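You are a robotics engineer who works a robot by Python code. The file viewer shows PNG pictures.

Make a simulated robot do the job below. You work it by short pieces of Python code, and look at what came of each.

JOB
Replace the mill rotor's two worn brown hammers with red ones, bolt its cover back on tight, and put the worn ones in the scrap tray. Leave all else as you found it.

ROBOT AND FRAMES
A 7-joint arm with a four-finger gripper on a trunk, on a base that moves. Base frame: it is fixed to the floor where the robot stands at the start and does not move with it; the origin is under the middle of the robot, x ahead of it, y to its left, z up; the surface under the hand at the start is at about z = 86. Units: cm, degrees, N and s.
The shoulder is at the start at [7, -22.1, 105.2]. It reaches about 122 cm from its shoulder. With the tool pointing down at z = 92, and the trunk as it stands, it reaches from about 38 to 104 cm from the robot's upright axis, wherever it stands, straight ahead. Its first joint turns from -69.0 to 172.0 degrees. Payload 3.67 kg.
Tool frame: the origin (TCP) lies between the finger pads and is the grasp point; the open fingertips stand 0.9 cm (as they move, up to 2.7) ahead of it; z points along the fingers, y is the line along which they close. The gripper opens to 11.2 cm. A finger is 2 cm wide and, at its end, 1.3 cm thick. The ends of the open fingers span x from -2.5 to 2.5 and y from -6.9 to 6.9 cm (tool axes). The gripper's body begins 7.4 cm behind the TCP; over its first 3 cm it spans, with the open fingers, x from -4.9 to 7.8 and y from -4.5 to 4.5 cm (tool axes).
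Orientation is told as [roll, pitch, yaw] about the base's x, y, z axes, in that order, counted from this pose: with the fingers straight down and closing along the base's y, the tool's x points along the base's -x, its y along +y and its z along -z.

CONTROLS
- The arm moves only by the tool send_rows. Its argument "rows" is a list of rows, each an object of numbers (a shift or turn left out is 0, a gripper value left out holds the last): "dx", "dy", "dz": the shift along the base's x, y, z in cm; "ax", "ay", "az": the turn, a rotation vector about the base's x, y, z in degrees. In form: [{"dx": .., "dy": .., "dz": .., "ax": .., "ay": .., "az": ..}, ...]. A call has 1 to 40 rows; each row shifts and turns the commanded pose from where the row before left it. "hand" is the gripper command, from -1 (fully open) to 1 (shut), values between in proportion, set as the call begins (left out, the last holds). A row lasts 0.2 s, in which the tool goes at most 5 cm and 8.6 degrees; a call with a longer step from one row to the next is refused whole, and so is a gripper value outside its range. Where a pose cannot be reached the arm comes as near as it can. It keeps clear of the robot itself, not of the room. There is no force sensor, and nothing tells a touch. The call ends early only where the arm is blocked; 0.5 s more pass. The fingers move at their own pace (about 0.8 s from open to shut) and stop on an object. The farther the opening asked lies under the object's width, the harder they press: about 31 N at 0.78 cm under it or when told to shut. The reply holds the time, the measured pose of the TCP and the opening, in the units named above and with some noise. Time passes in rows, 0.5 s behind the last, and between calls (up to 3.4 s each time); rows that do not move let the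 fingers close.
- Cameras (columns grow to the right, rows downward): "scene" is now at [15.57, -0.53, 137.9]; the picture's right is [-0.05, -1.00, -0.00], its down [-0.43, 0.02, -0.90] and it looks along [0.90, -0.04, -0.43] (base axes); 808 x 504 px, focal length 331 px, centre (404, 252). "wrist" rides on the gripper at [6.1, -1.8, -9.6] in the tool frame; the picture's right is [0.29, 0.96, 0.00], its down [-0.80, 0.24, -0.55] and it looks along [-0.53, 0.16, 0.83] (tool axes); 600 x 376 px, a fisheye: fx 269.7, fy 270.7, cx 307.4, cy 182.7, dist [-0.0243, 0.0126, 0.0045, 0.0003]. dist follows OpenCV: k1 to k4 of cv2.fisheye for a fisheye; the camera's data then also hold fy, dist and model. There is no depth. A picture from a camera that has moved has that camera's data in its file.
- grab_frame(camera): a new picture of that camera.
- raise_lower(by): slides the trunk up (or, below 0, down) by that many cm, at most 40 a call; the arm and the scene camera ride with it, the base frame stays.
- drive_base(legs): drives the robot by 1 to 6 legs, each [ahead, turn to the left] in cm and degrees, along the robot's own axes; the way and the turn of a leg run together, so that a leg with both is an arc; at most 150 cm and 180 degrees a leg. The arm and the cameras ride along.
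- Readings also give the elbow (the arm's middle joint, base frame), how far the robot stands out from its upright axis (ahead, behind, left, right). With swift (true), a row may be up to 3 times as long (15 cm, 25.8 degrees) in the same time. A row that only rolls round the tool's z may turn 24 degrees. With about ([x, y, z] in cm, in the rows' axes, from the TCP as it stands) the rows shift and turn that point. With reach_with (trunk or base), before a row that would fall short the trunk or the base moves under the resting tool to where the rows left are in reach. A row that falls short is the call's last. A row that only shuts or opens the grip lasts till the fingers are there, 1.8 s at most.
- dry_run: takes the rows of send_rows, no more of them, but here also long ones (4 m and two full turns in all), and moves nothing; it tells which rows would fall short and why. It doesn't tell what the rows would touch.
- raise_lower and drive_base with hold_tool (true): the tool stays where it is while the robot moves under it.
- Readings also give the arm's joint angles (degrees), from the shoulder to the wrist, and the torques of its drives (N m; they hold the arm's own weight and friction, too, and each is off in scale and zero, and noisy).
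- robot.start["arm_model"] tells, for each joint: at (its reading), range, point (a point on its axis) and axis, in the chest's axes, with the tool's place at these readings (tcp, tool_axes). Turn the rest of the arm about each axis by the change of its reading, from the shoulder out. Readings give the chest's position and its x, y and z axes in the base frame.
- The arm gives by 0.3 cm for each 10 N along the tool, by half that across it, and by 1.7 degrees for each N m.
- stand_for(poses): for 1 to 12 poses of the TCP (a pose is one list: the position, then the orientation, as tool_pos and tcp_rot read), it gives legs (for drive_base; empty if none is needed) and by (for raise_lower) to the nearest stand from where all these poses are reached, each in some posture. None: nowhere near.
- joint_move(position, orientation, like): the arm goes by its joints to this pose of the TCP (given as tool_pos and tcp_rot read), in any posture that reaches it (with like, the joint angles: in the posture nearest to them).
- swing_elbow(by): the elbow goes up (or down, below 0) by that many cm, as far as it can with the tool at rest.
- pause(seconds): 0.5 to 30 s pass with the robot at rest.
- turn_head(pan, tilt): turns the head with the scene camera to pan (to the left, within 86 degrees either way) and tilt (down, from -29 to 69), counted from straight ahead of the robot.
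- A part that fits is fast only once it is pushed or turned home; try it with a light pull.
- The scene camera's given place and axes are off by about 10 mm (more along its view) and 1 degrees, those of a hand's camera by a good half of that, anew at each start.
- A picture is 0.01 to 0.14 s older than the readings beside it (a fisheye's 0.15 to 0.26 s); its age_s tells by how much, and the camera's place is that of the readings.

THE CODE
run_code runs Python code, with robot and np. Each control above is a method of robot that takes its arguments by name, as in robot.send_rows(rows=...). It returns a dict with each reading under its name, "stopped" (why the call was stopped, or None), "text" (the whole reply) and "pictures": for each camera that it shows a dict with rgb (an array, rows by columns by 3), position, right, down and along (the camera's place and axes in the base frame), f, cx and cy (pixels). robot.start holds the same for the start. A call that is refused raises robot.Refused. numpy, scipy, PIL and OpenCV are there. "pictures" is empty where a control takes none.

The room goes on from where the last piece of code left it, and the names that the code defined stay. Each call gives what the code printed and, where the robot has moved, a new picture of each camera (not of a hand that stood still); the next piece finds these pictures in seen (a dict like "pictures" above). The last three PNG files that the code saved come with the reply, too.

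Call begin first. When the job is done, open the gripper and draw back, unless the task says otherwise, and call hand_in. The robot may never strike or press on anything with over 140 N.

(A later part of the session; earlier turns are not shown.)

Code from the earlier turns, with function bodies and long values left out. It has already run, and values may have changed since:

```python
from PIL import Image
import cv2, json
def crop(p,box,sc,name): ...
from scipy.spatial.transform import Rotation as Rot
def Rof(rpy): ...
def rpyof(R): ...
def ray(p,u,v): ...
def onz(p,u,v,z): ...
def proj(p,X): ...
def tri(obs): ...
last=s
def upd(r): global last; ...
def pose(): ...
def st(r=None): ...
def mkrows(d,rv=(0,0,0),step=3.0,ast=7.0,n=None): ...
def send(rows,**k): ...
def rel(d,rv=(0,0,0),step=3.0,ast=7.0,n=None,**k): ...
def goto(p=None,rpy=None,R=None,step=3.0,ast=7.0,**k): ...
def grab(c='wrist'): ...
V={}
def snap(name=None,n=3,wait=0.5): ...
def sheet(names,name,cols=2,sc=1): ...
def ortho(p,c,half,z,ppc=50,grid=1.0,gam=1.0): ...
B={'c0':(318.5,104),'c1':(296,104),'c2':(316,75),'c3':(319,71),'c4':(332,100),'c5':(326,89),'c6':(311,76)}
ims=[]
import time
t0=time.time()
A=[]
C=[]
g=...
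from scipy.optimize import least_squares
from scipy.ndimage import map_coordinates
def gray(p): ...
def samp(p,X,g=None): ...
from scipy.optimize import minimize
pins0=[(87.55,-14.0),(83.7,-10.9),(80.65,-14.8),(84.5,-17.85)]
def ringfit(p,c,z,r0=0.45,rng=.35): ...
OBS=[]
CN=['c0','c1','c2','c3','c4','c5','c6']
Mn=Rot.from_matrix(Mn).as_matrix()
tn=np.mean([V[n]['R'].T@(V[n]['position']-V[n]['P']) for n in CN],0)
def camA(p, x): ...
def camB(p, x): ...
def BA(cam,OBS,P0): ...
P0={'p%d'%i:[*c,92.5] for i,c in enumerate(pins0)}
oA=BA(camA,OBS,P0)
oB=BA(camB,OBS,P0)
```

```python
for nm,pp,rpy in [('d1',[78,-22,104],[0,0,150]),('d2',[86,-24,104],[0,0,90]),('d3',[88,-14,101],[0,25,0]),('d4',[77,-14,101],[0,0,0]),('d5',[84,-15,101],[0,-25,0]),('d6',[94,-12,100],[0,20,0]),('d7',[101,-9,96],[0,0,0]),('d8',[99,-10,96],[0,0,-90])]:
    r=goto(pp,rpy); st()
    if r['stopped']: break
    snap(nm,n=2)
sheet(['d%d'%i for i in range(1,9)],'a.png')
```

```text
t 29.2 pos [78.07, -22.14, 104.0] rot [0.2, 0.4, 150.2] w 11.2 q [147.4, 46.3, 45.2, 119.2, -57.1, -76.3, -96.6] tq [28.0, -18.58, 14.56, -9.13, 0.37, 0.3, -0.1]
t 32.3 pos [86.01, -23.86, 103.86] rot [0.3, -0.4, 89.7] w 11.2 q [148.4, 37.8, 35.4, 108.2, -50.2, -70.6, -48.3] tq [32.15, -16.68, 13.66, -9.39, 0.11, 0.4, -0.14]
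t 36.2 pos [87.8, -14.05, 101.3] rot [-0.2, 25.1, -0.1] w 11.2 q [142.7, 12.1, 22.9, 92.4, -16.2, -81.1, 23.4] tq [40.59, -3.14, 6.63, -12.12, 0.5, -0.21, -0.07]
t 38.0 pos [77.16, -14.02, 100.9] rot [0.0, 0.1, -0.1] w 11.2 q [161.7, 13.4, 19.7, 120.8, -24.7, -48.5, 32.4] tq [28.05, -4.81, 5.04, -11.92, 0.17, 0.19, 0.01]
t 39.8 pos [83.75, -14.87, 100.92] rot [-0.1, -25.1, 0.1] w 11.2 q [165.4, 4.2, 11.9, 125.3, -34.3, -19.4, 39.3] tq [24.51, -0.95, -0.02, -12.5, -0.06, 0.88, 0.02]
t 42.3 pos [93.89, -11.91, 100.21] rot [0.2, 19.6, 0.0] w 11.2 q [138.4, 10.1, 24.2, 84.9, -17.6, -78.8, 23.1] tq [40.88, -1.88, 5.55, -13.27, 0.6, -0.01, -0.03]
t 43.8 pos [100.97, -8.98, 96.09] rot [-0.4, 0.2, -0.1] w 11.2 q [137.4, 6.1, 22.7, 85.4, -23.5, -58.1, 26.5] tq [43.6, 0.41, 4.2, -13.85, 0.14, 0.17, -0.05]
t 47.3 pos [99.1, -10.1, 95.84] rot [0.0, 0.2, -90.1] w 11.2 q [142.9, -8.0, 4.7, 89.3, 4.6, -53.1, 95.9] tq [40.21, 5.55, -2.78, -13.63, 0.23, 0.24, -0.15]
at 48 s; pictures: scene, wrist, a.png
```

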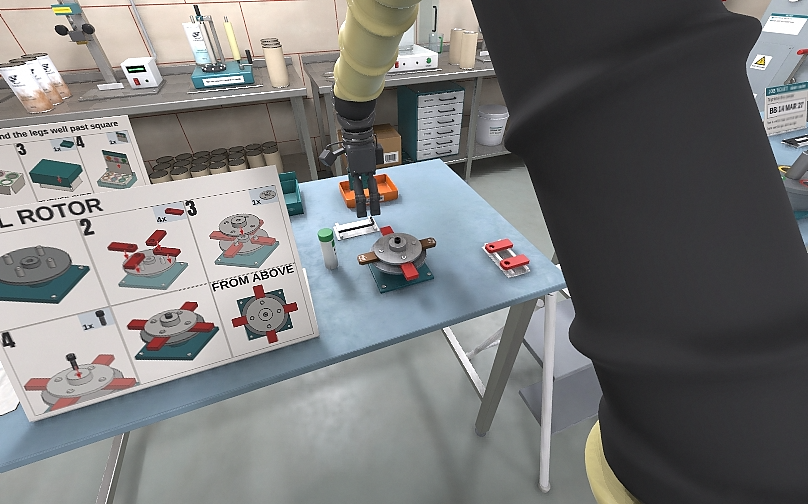

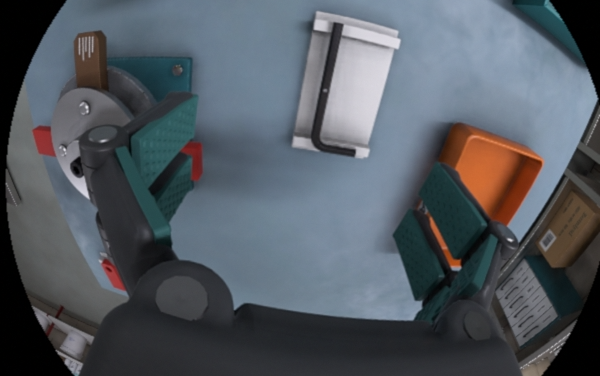

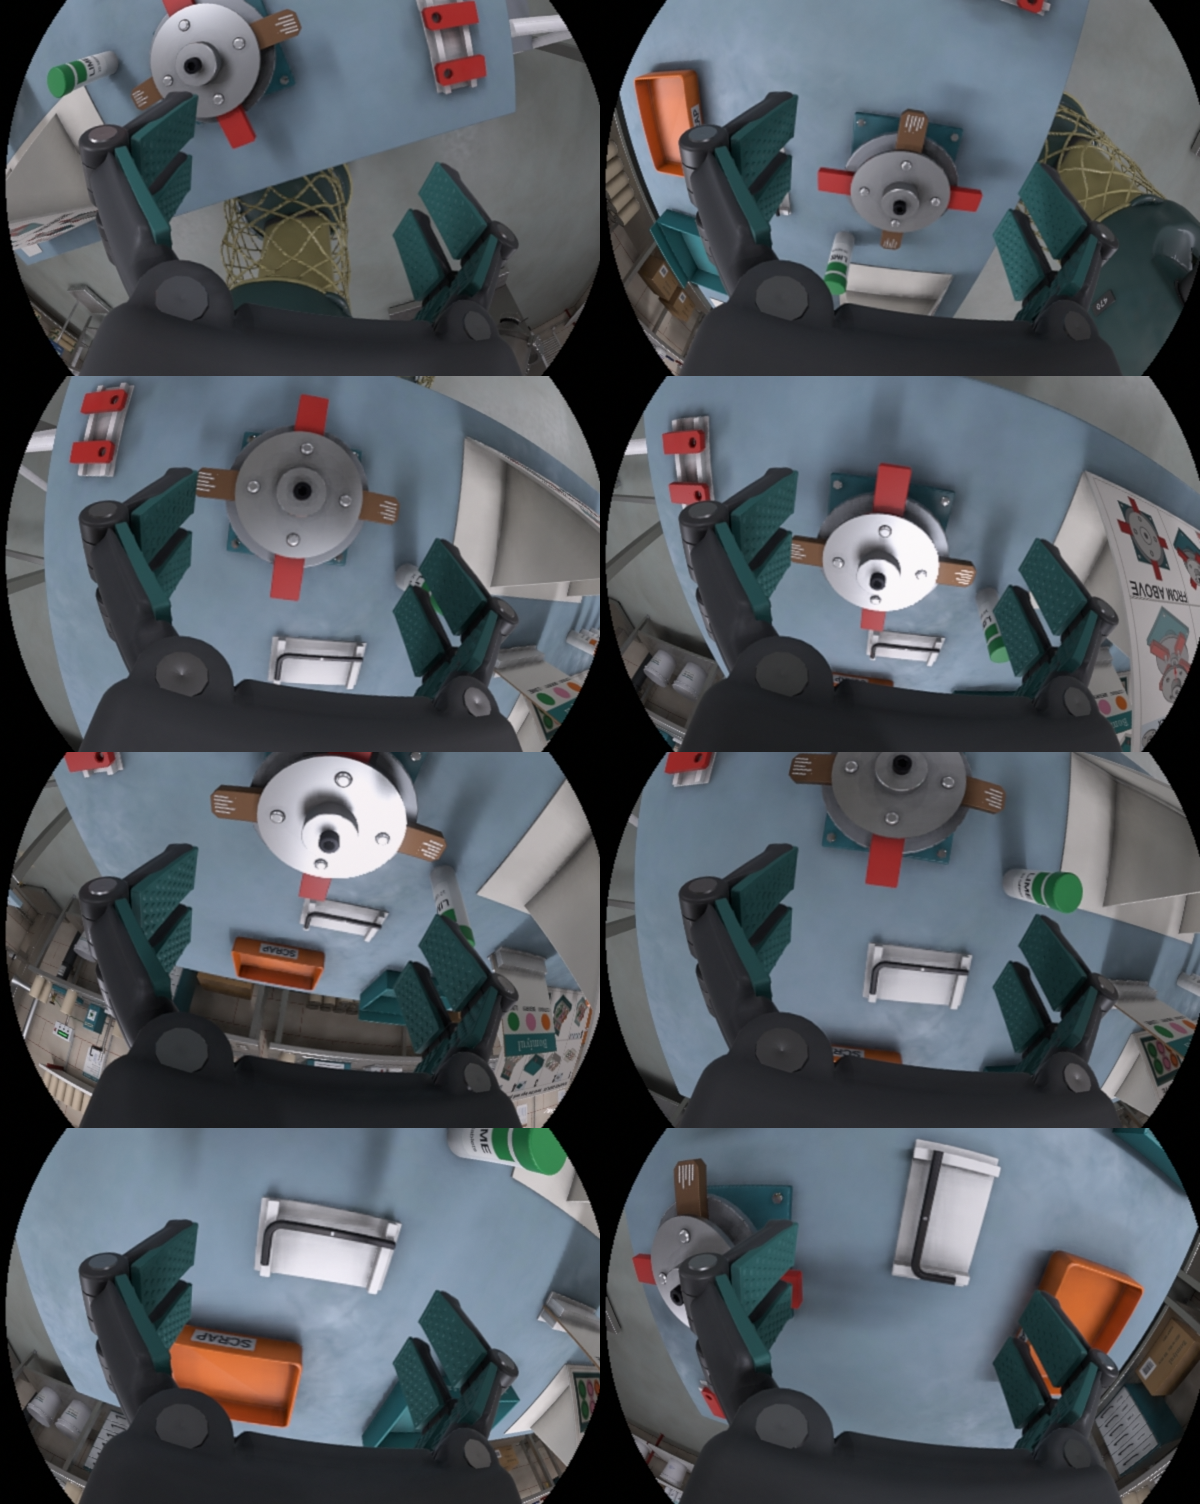

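```python
pinsA=[(87.6,-14.0),(83.7,-10.9),(80.65,-14.85),(84.55,-17.9)]
OBS=[o for o in OBS if o[0][0]=='c']
vis={'d1':[0,1,2,3],'d2':[0,1,2,3],'d3':[0,1,2,3],'d4':[0,1,2,3],'d5':[0,1,2,3],'d6':[0,1,3]}
ims=[]
for n,ii in vis.items():
    for i in ii:
        uv,fv=ringfit(V[n],pinsA[i],92.2,rng=.56); OBS.append((n,'p%d'%i,uv)); print(n,i,uv,round(fv,1),end=' | ')
    print()
dots={'d3':(322,282.5),'d6':(323,217),'d7':(332.5,102),'d8':(325,90.5),'c3':(333,217.5)}
for n,(u,v) in dots.items():
    im=cv2.getRectSubPix(V[n]['rgb'],(21,21),(u,v)); ims.append(cv2.resize(im,None,fx=12,fy=12,interpolation=cv2.INTER_NEAREST))
sheet(ims,'c.png',5)
oA=BA(camA,OBS,P0);oB=BA(camB,OBS,P0)
for o,a,b in zip(OBS,oA.fun[:-6].reshape(-1,2),oB.fun[:-6].reshape(-1,2)): print(o[0],o[1],a,b)
crop(V['d7'],(240,50,420,180),6,'a.png');crop(V['d8'],(270,0,420,170),6,'b.png')
```

```text
d1 0 [183.67  24.68] -50.0 | d1 1 [167.53  79.96] -29.0 | d1 2 [217.97  98.32] -24.6 | d1 3 [238.39  42.71] -35.4 | 
d2 0 [263.81 191.  ] -21.5 | d2 1 [294.36 222.1 ] -15.0 | d2 2 [334.54 200.39] -20.4 | d2 3 [305.35 164.76] -22.3 | 
d3 0 [292.79 163.91] -41.2 | d3 1 [344.55 125.14] -20.0 | d3 2 [305.8  72.6] -15.6 | d3 3 [252.81 111.06] -19.2 | 
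d4 0 [274.91 224.22] -30.5 | d4 1 [320.96 198.83] -27.6 | d4 2 [284.64 155.12] -55.0 | d4 3 [237.81 186.38] -32.4 | 
d5 0 [320.36 112.2 ] -36.3 | d5 1 [382.05  86.43] -39.4 | d5 2 [342.91  26.93] -76.5 | d5 3 [276.86  63.95] -47.5 | 
d6 0 [291.14  66.3 ] -16.8 | d6 1 [346.82  30.5 ] -20.6 | d6 3 [249.69  15.91] -14.1 | 
mount [-0.   -0.41  0.16  0.22 -0.06 -0.3 ] rms 0.5353640508527748
{'p0': array([ 87.79, -14.08,  92.09]), 'p1': array([ 83.8 , -10.92,  92.04]), 'p2': array([ 80.62, -14.89,  92.03]), 'p3': array([ 84.61, -18.08,  92.03])}
mount [-0.24 -0.74 -0.24  0.35  0.07 -0.07] rms 0.9006550364579509
{'p0': array([ 87.7 , -13.99,  91.89]), 'p1': array([ 83.7 , -10.83,  91.84]), 'p2': array([ 80.54, -14.79,  91.8 ]), 'p3': array([ 84.54, -17.99,  91.8 ])}
c0 p0 [-0.22 -0.14] [0.31 0.12]
c0 p1 [-0.25 -0.38] [ 0.7  -0.05]
c0 p2 [-0.24 -0.61] [ 0.78 -0.55]
c0 p3 [-0.46 -0.26] [ 0.13 -0.21]
c1 p0 [-0.14  0.21] [1.58 0.9 ]
c1 p1 [-0.41  0.15] [1.36 0.7 ]
c1 p2 [0.3  0.65] [2.35 0.87]
c1 p3 [0.48 0.37] [2.38 0.74]
c2 p0 [-0.77 -0.35] [-0.57  1.  ]
c2 p1 [-0.68 -0.01] [-0.52  1.18]
c2 p2 [-0.27 -0.05] [0.05 0.45]
c2 p3 [-0.71 -0.45] [-0.58  0.37]
c3 p0 [-0.4  -0.51] [-1.61 -0.64]
c3 p1 [0.19 0.66] [-0.9   0.41]
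c3 p2 [-0.44 -0.75] [-1.66 -0.77]
c3 p3 [-0.53 -0.8 ] [-1.7  -0.63]
c4 p0 [-0.61  0.19] [ 0.   -1.42]
c4 p1 [-0.72  0.08] [-0.02 -1.29]
c4 p2 [-1.02  0.19] [-0.33 -0.91]
c4 p3 [-0.9   0.01] [-0.34 -1.37]
c5 p0 [ 0.64 -0.47] [-0.86 -0.56]
c5 p1 [ 0.59 -0.34] [-0.76 -0.5 ]
c5 p2 [ 0.33 -0.16] [-1.33 -0.22]
c5 p3 [ 0.25 -0.9 ] [-1.36 -1.1 ]
c6 p0 [0.42 0.44] [0.13 0.86]
c6 p1 [1.03 0.06] [0.74 0.7 ]
c6 p2 [0.75 0.  ] [0.33 0.28]
c6 p3 [ 0.34 -0.11] [0.19 0.21]
d1 p0 [-0.43  0.09] [-0.89  0.31]
d1 p1 [-0.08  0.  ] [-0.27  0.3 ]
d1 p2 [-0.42  0.27] [-0.8   0.44]
d1 p3 [-0.23  0.21] [-0.75  0.3 ]
d2 p0 [-0.48  0.36] [-0.36  0.19]
d2 p1 [-0.12  0.32] [-0.06  0.2 ]
d2 p2 [-0.12  0.57] [-0.32  0.75]
d2 p3 [-0.21  0.32] [-0.37  0.49]
d3 p0 [0.94 0.32] [ 0.08 -0.22]
d3 p1 [1.02 0.44] [ 0.66 -0.38]
d3 p2 [1.9  0.78] [ 1.43 -0.07]
d3 p3 [1.32 0.35] [ 0.42 -0.23]
d4 p0 [-0.02 -0.78] [-0.34 -0.52]
d4 p1 [-0.28 -0.93] [-0.62 -0.4 ]
d4 p2 [ 0.07 -0.72] [-0.27 -0.19]
d4 p3 [-0.07 -0.89] [-0.38 -0.52]
d5 p0 [0.7  0.67] [0.75 0.05]
d5 p1 [0.66 0.43] [ 0.63 -0.09]
d5 p2 [0.33 0.13] [ 0.28 -0.39]
d5 p3 [0.11 0.37] [ 0.25 -0.17]
d6 p0 [-0.27  0.55] [2.31 0.67]
d6 p1 [0.18 0.25] [2.61 0.5 ]
d6 p3 [ 0.42 -0.61] [ 3.32 -0.15]
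at 48 s; pictures: c.png, a.png, b.png
```

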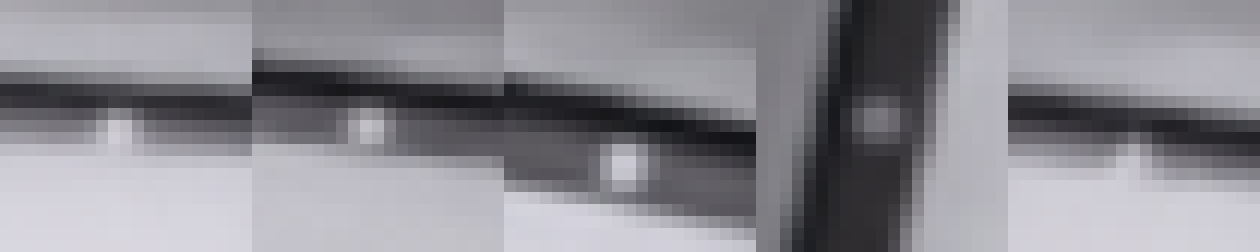

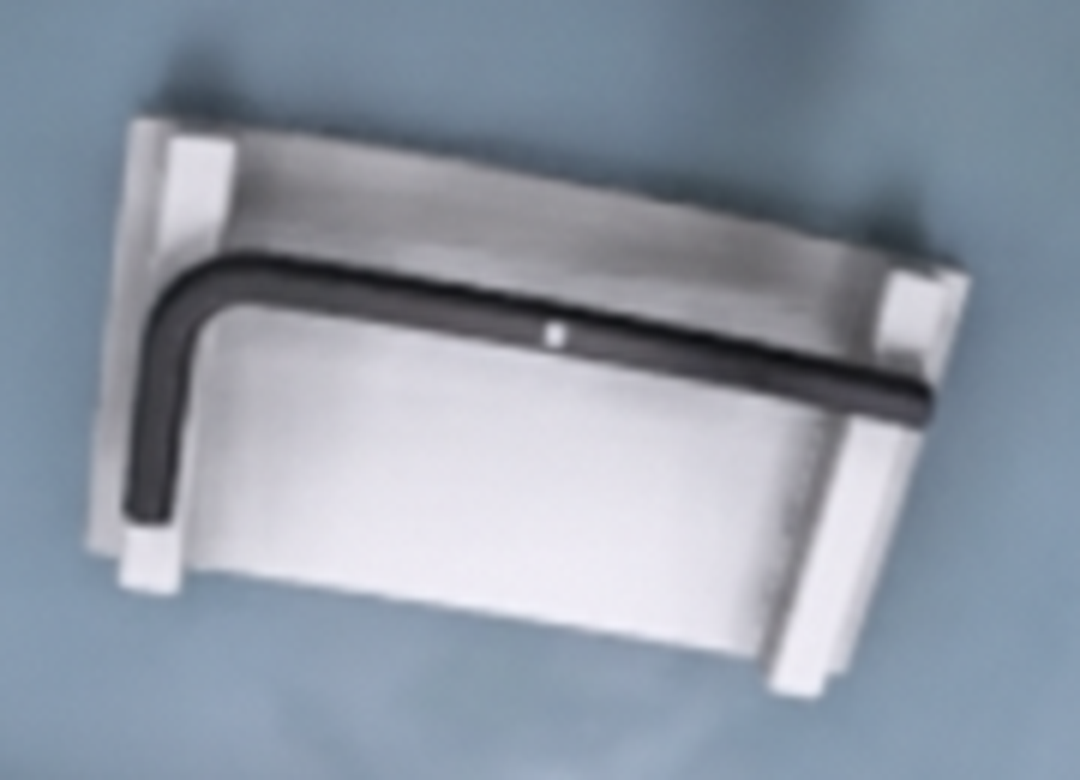

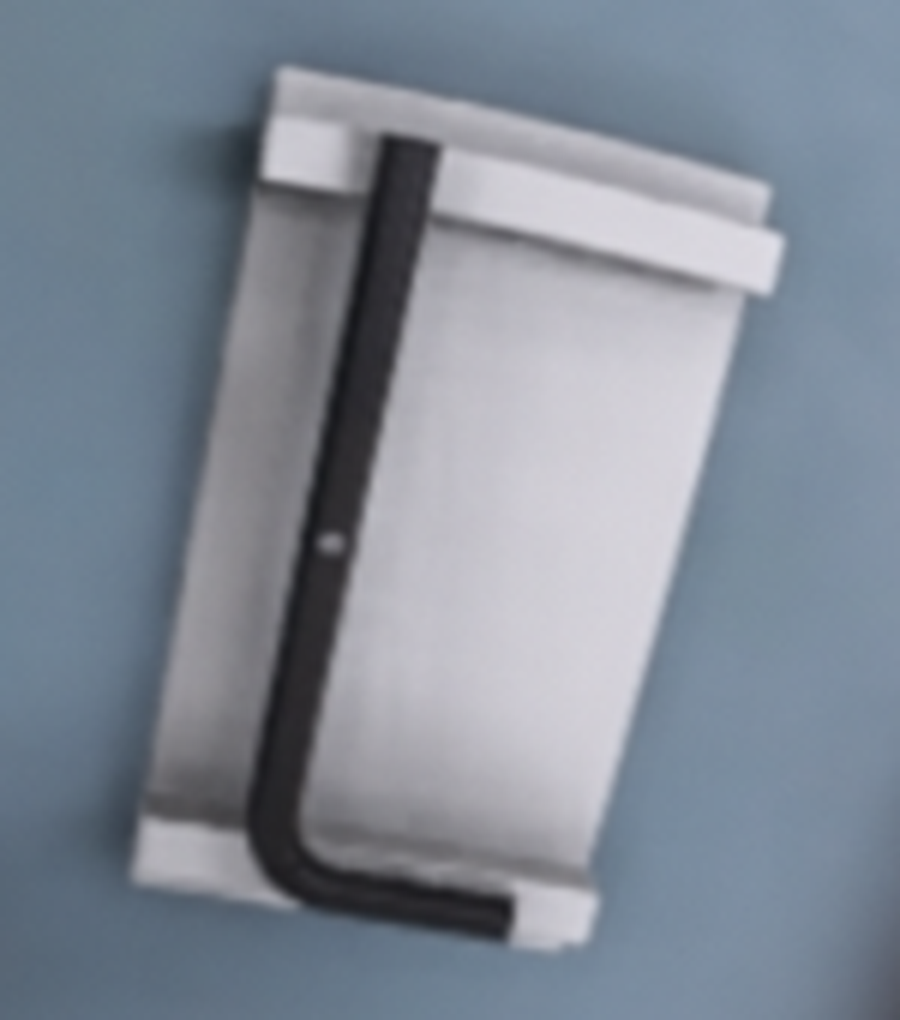

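```python
XM=oA.x[:6].copy()
def C(n): return camA(V[n] if isinstance(n,str) else n,XM)
def T(*obs):
    X,r=tri([(C(n),u,v) for n,u,v in obs]); print(X,r); return X
def cz(box,sc,x,y): return (box[0]+(x+.5)/sc-.5,box[1]+(y+.5)/sc-.5)
f7=lambda x,y:('d7',*cz((240,50),6,x,y)); f8=lambda x,y:('d8',*cz((270,0),6,x,y))
print('dot');T(('d3',321.5,282.7),('d6',322.3,217),('d7',332.0,105.2),('d8',324.7,90.0),('c3',333,220.3))
T(f7(556,333),f8(331,542))
print('rail corners');T(f7(121,586),f8(590,945));T(f7(178,596),f8(598,890));T(f7(770,690),f8(770,295));T(f7(820,698),f8(786,235));T(f7(893,270),f8(260,178));T(f7(237,140),f8(138,815));T(f7(170,134),f8(133,878))
print('plate corners');T(f7(972,275),f8(281,66));T(f7(845,672),f8(773,186))
print('short end');T(f7(147,520),f8(513,918))
print('bolt top')
Bt={'c1':(295.7,105.2),'c2':(315.6,74.9),'c3':(319,70.5),'c4':(331.7,100.6),'c5':(325.8,89.2),'c6':(311,76.3),'d4':(277,205),'d5':(328,93),'d1':(191.5,65.5),'d2':(299,207.5)}
T(*[(k,*v) for k,v in Bt.items()])
sheet([ortho(C(n),(98.5,-7.5),(4,6),88.2,60) for n in ['d7','d8','d6','d3']],'a.png',2)
sheet([ortho(C(n),(84.2,-14.5),9,91.4,36) for n in ['c0','d2','d3','d4']],'b.png',2)
```

```text
dot
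[99.55 -7.7  87.82] [array([0.3, 0.1]), array([-0.2,  0.5]), array([ 0.1, -0. ]), array([-0.1,  0.6]), array([ 0.2, -0.5])]
[99.56 -7.67 87.72] [array([ 0., -0.]), array([0., 0.])]
rail corners
[104.6  -11.9   86.98] [array([ 0., -0.]), array([0., 0.])]
[104.42 -11.11  87.07] [array([ 0.5, -0.7]), array([0.6, 0.6])]
[103.47  -3.24  87.23] [array([ 0.1, -0.2]), array([0.2, 0.2])]
[103.42  -2.49  87.15] [array([ 0.1, -0.1]), array([0.2, 0.1])]
[97.61 -3.95 87.17] [array([ 0., -0.]), array([0., 0.])]
[ 98.45 -11.81  87.14] [array([ 0.3, -0.5]), array([0.4, 0.3])]
[ 98.58 -12.58  87.28] [array([ 0.1, -0.1]), array([0.1, 0.1])]
plate corners
[97.46 -2.58 86.22] [array([-0.1,  0.1]), array([-0.1, -0.1])]
[103.35  -1.92  86.26] [array([ 0.1, -0.1]), array([0.1, 0.1])]
short end
[103.4  -11.73  87.28] [array([ 0.3, -0.5]), array([0.4, 0.4])]
bolt top
[ 84.19 -14.49  93.95] [array([ 0.1, -0.3]), array([-0.4, -0.3]), array([-0.7, -0.6]), array([-1.1, -0.2]), array([ 0.7, -1. ]), array([0.4, 0. ]), array([0.1, 0.7]), array([ 1. , -1.4]), array([-0.2,  0. ]), array([-0.2,  0.9])]
at 48 s; pictures: a.png, b.png
```

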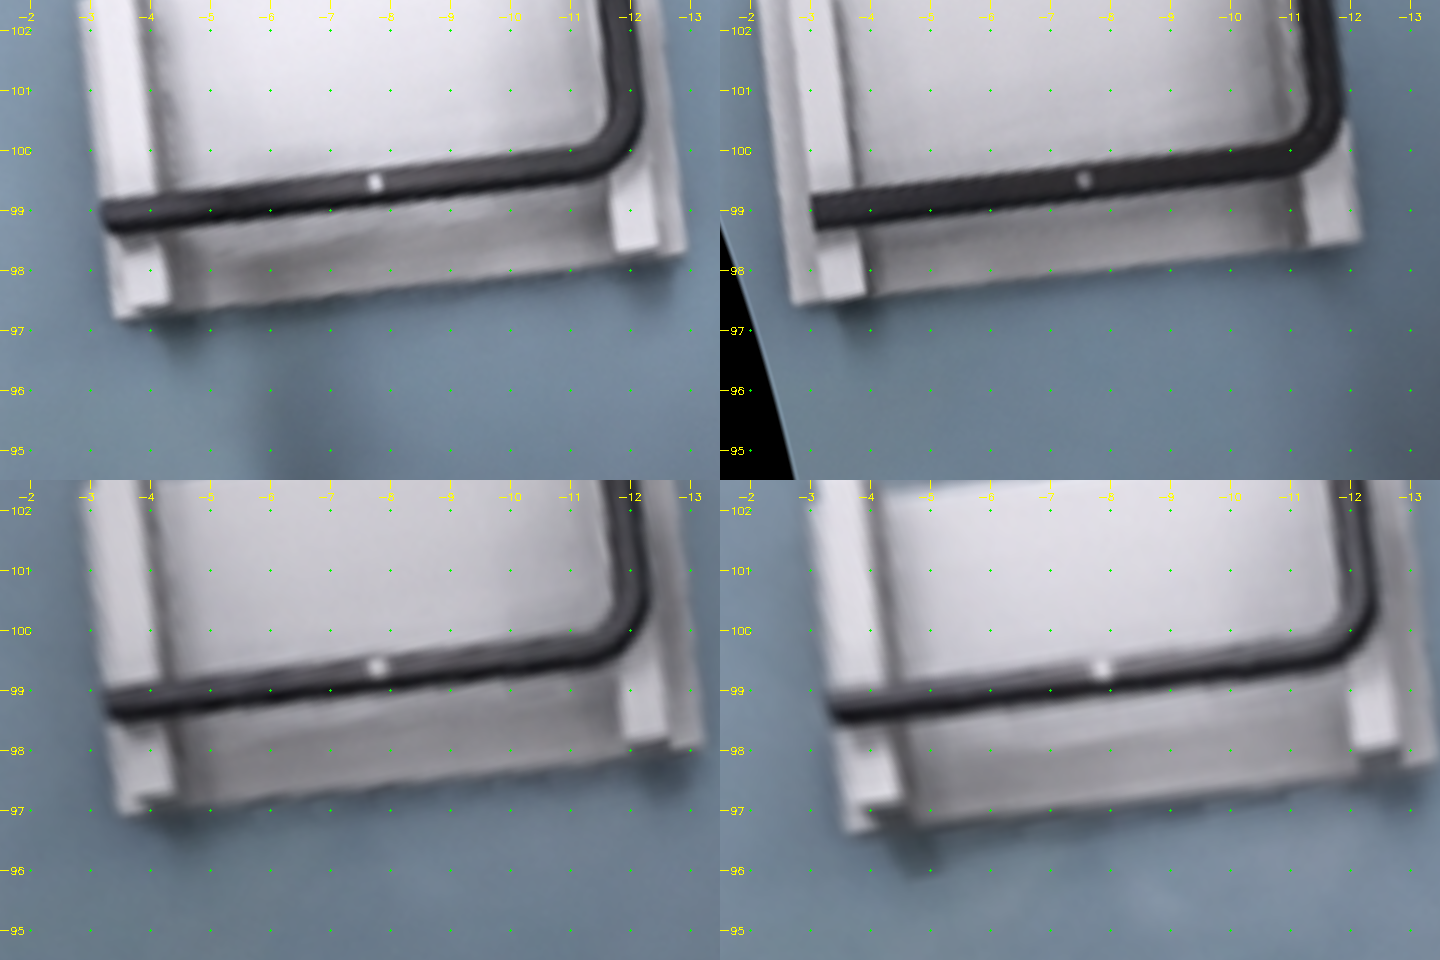

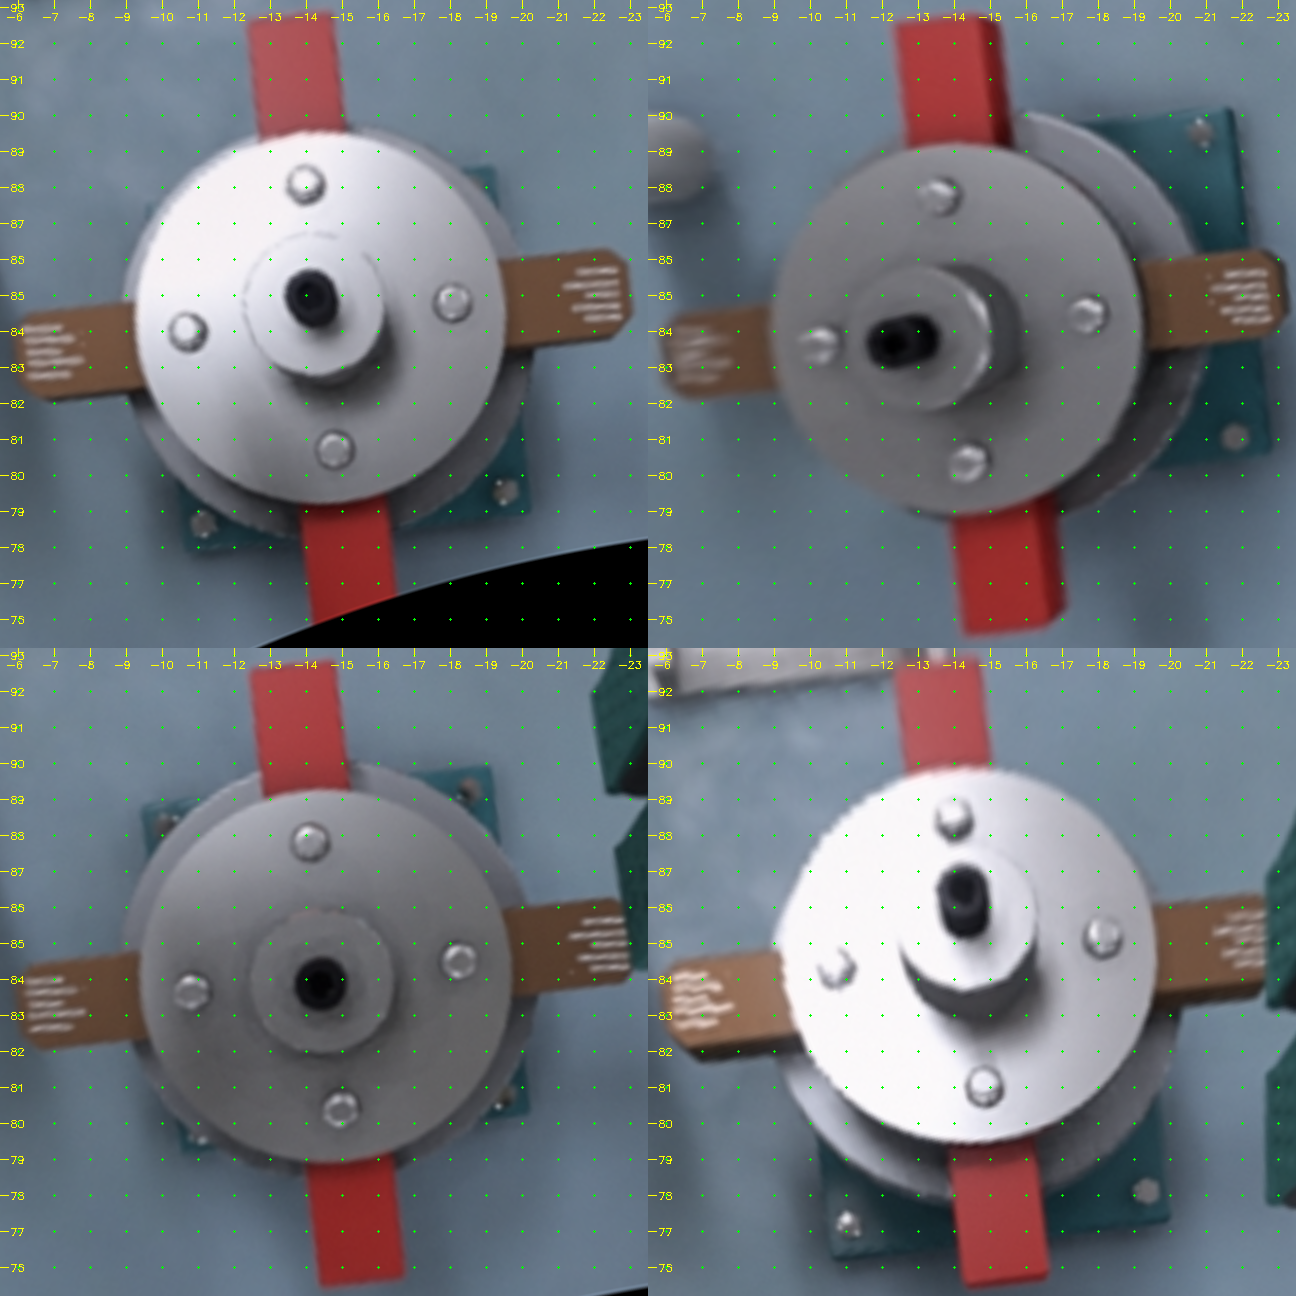

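```python
def hand(h,n=1): return upd(robot.send_rows(rows=[dict(dx=0)]*n,hand=float(h)))
r=goto([92,-24,104]); r=goto([78,-26,104],[0,0,0]); st()
for nm,h in [('g0',0.0),('g1',0.5),('g2',0.8),('g3',1.0)]:
    hand(h); snap(nm,n=2); print(h,last['grip_width'])
    V[nm+'s']=grab('scene')
sheet(['g0','g1','g2','g3'],'a.png',2,1.3)
uv=proj(V['g3s'],last['tool_pos'])[0];print(uv)
u,v=uv.astype(int)
sheet([V[n+'s']['rgb'][v-70:v+40,u-50:u+50] for n in ['g0','g1','g2','g3']],'b.png',4,4)
```

```text
t 52.5 pos [77.91, -25.51, 104.16] rot [-0.2, -0.1, 0.1] w 11.2 q [166.1, 23.1, 12.2, 119.2, -31.3, -55.2, 26.3] tq [24.43, -13.74, 5.76, -12.46, 0.27, 0.24, -0.12]
0.0 5.56
0.5 2.74
0.8 1.1
1.0 0.0
[463.37 206.49]
at 57 s; pictures: scene, wrist, a.png, b.png
```

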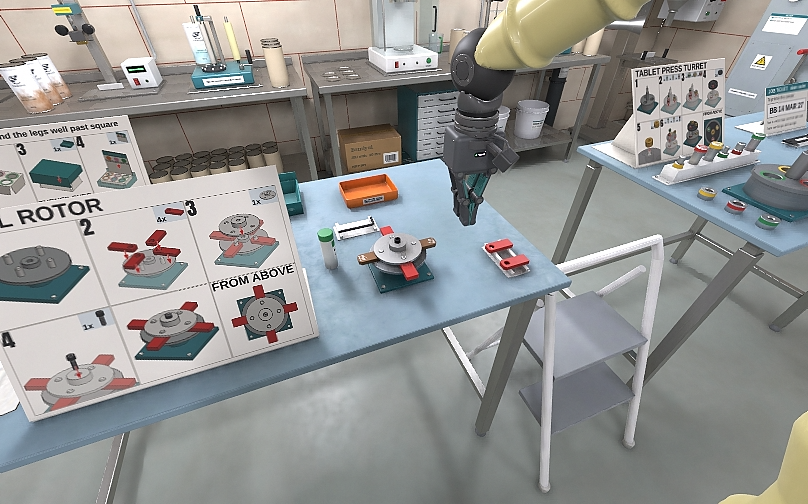

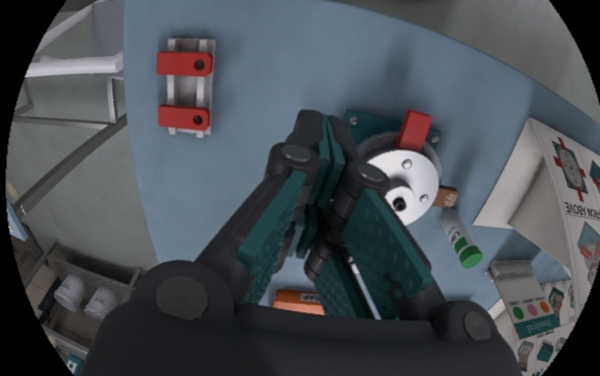

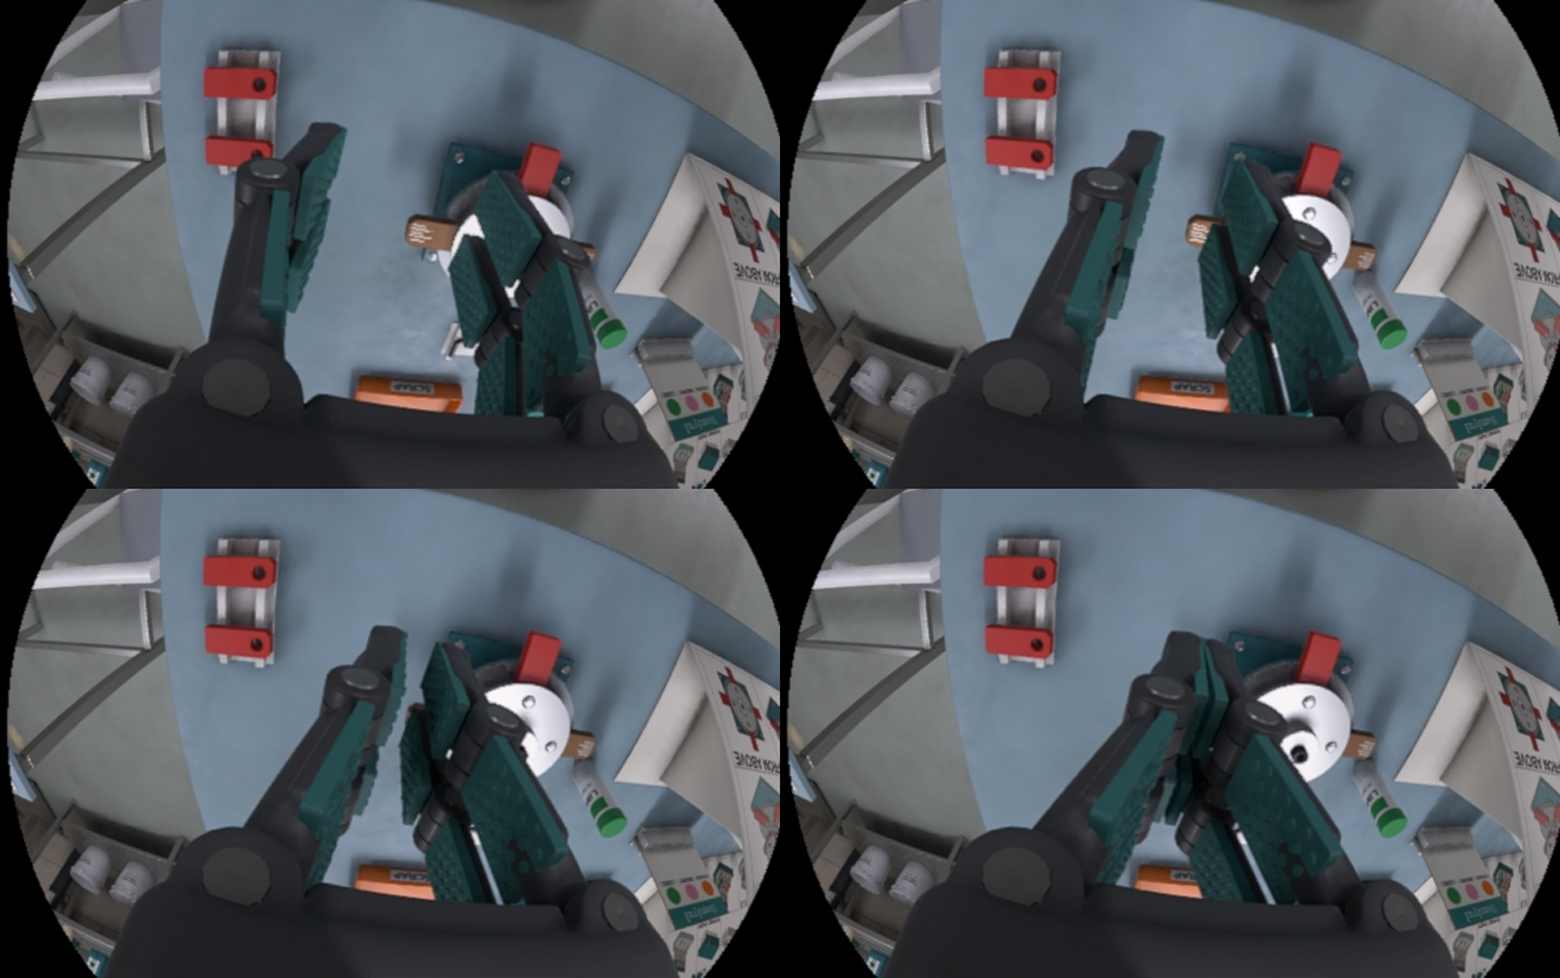

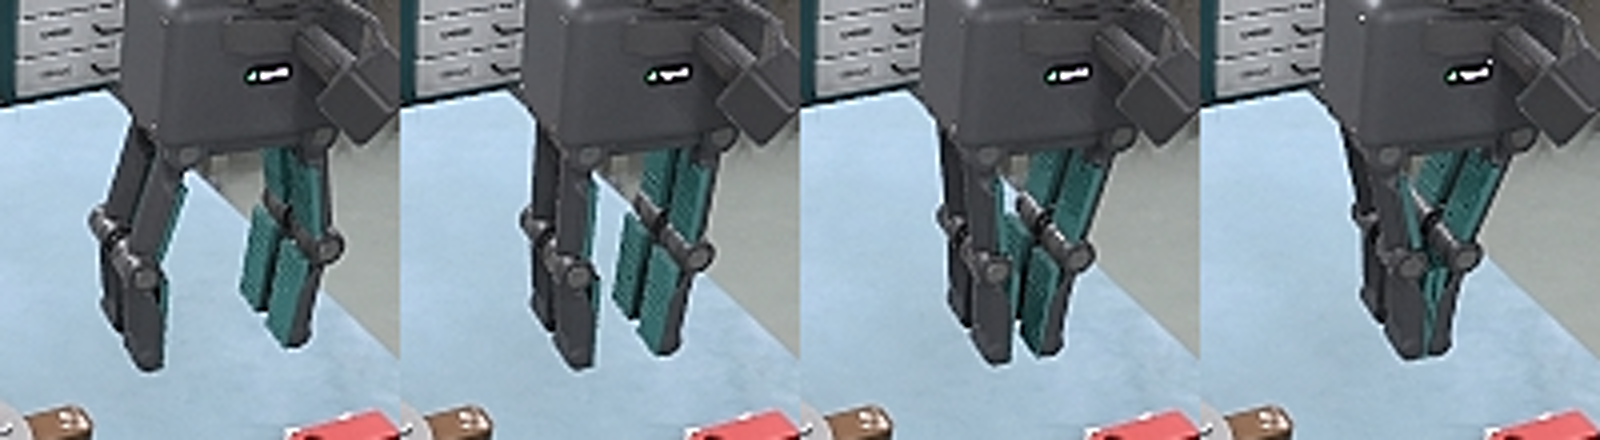

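```python
def toolcam(p):
    q=dict(p);q['P']=np.zeros(3);q['R']=np.eye(3);return camA(q,XM)
TC=toolcam(V['g0']);print(TC['position'])
def gm(im,g=0.6): return (255*(im/255.)**g).astype(np.uint8)
def orthoY(p,y,xr=(-4,4),zr=(-5,4),ppc=60,g=.6):
    q=toolcam(p);xs=xr[1]-(np.arange(int((xr[1]-xr[0])*ppc))+.5)/ppc;zs=zr[0]+(np.arange(int((zr[1]-zr[0])*ppc))+.5)/ppc
    Z,X=np.meshgrid(zs,xs,indexing='ij')
    uv=proj(q,np.stack([X.ravel(),np.full(X.size,y),Z.ravel()],-1)).reshape(X.shape+(2,)).astype(np.float32)
    im=np.ascontiguousarray(gm(cv2.remap(p['rgb'],uv[...,0],uv[...,1],cv2.INTER_CUBIC),g))
    for x in range(int(np.ceil(xr[0])),int(xr[1])+1):
        for z in range(int(np.ceil(zr[0])),int(zr[1])+1):
            cv2.circle(im,(int((xr[1]-x)*ppc),int((z-zr[0])*ppc)),2,(255,255,0),-1)
            if x==0: cv2.putText(im,'z%d'%z,(2,int((z-zr[0])*ppc)),0,.4,(255,255,0),1)
        cv2.putText(im,'x%d'%x,(int((xr[1]-x)*ppc),12),0,.4,(255,255,0),1)
    return im
sheet([orthoY(V['d7'],5.6),orthoY(V['d7'],-5.6),orthoY(V['g0'],2.78),orthoY(V['g1'],1.37),orthoY(V['g2'],.55),orthoY(V['g3'],0)],'a.png',3)
sheet([gm(V[n]['rgb'][90:300,230:420]) for n in ['g1','g2','g3']],'b.png',3,2.8)
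```

```text
[ 6.31 -1.84 -9.72]
at 57 s; pictures: a.png, b.png
```

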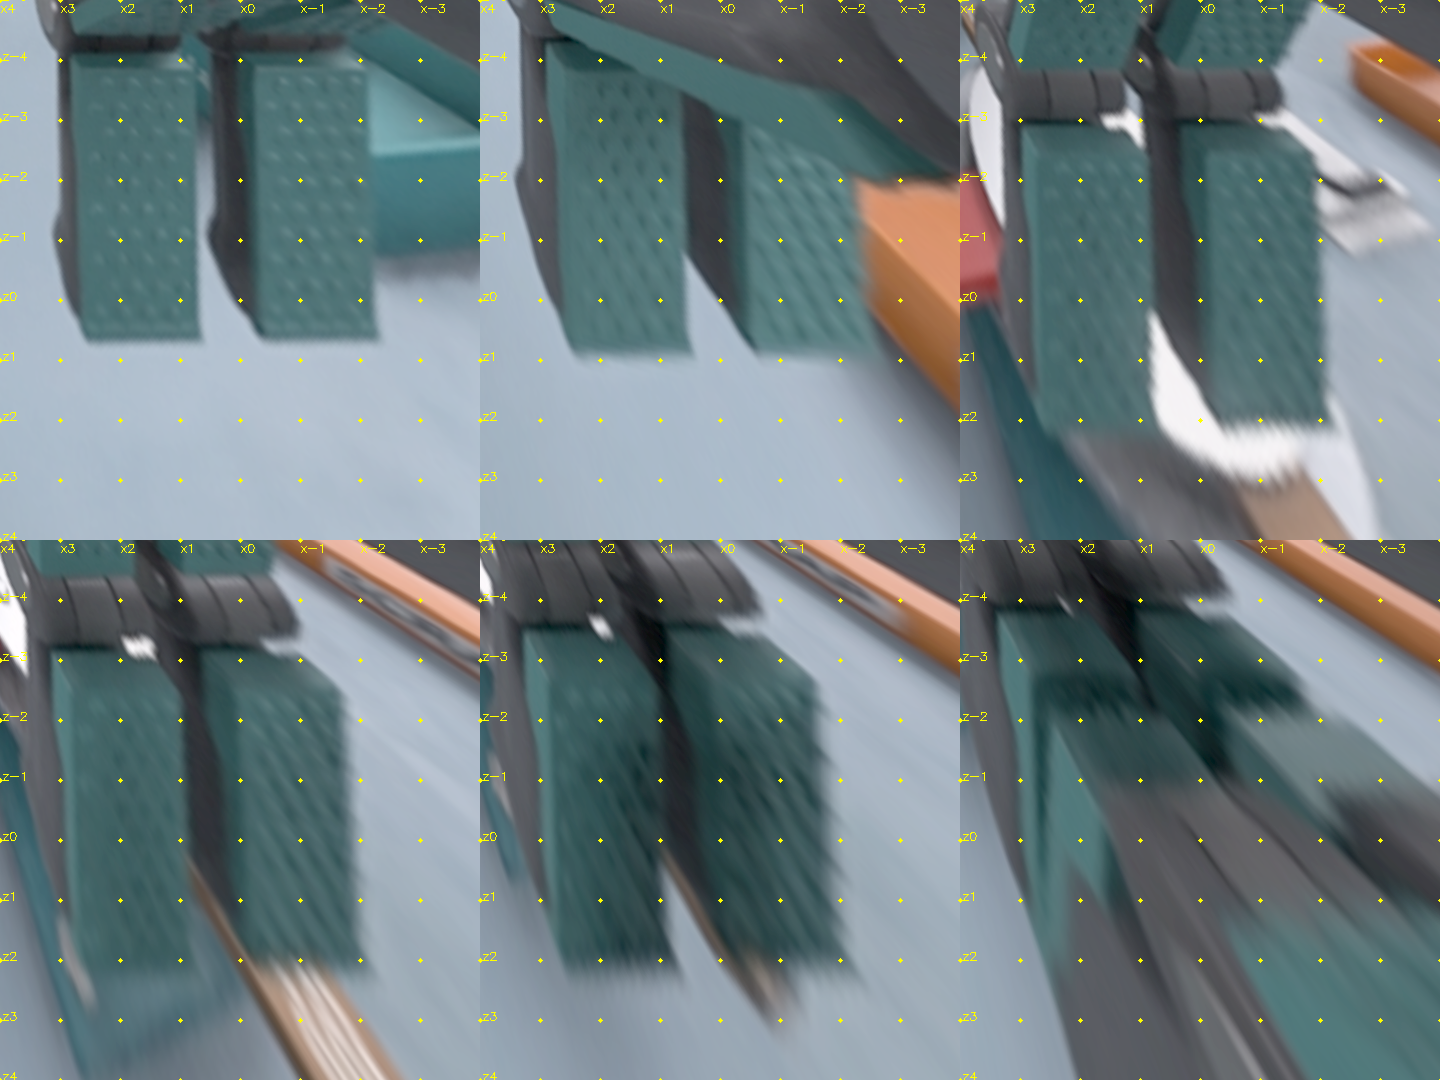

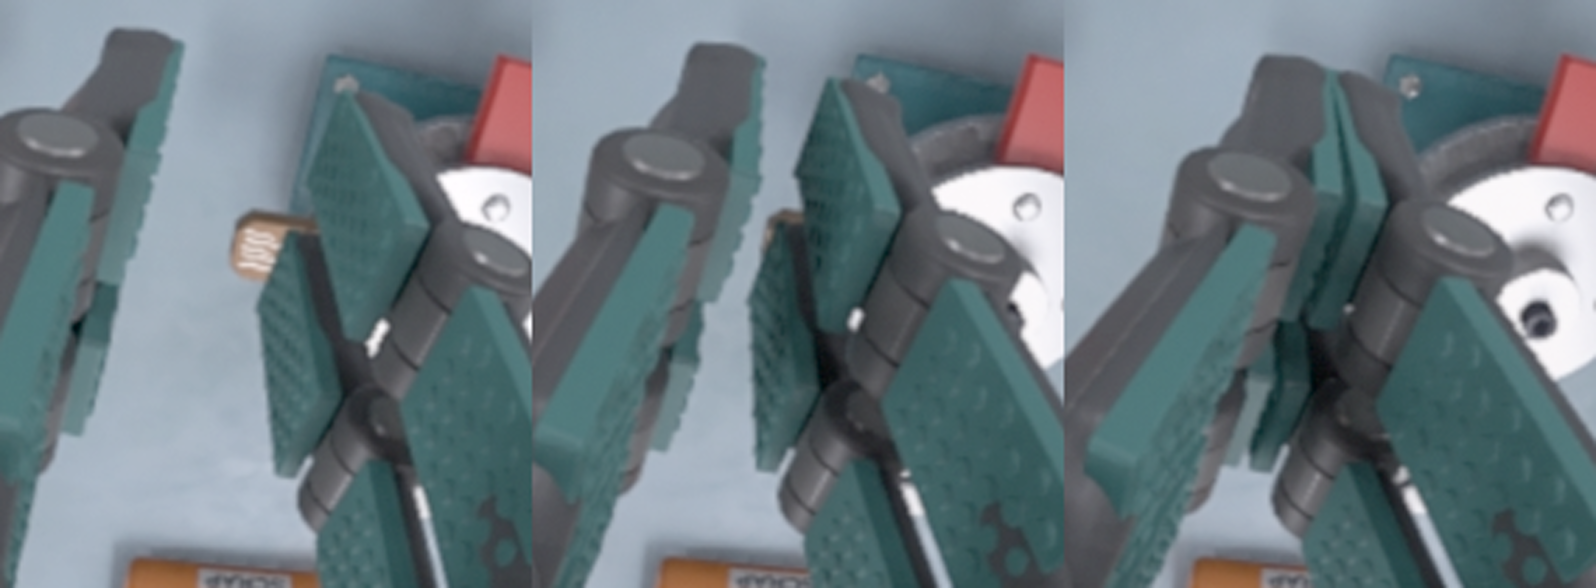

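```python
AX=np.array([84.2,-14.49])
def stretch(im,hi=110,g=.8): return (255*np.clip(im/hi,0,1)**g).astype(np.uint8)
ims=[stretch(ortho(C(n),AX,1.0,94.0,150,grid=0)) for n in ['c1','c2','c3','c4','c5','c6','d3','d1']]
sheet(ims,'a.png',4)
def circ(p,im,sc,off,c,r,z,col=(0,255,0)):
    a=np.linspace(0,2*np.pi,90);uv=proj(p,np.stack([c[0]+r*np.cos(a),c[1]+r*np.sin(a),np.full(90,z)],-1))
    for q in ((uv-off+.5)*sc-.5)[::2]: cv2.circle(im,tuple(np.round(q).astype(int)),1,col,-1)
def zoom(p,X,half=60,sc=6,g=1):
    uv=proj(p,X)[0]; off=np.round(uv-half).astype(int)
    im=np.array(Image.fromarray(p['rgb']).crop((off[0],off[1],off[0]+2*half,off[1]+2*half)))
    im=cv2.resize(im,None,fx=sc,fy=sc,interpolation=cv2.INTER_CUBIC)
    return np.ascontiguousarray(gm(im,g)),off
ims=[]
for n in ['d2','d4','d5','d8']:
    p=C(n);im,off=zoom(p,[*AX,92.5],70,5,.8)
    circ(p,im,5,off,AX,.65,94.0);circ(p,im,5,off,AX,.65,93.2);circ(p,im,5,off,AX,1.8,93.2,(255,0,0));circ(p,im,5,off,AX,1.8,91.8,(255,0,0));circ(p,im,5,off,AX,5,91.8,(255,255,0))
    ims.append(im)
sheet(ims,'b.png',2)
```

```text
at 57 s; pictures: a.png, b.png
```

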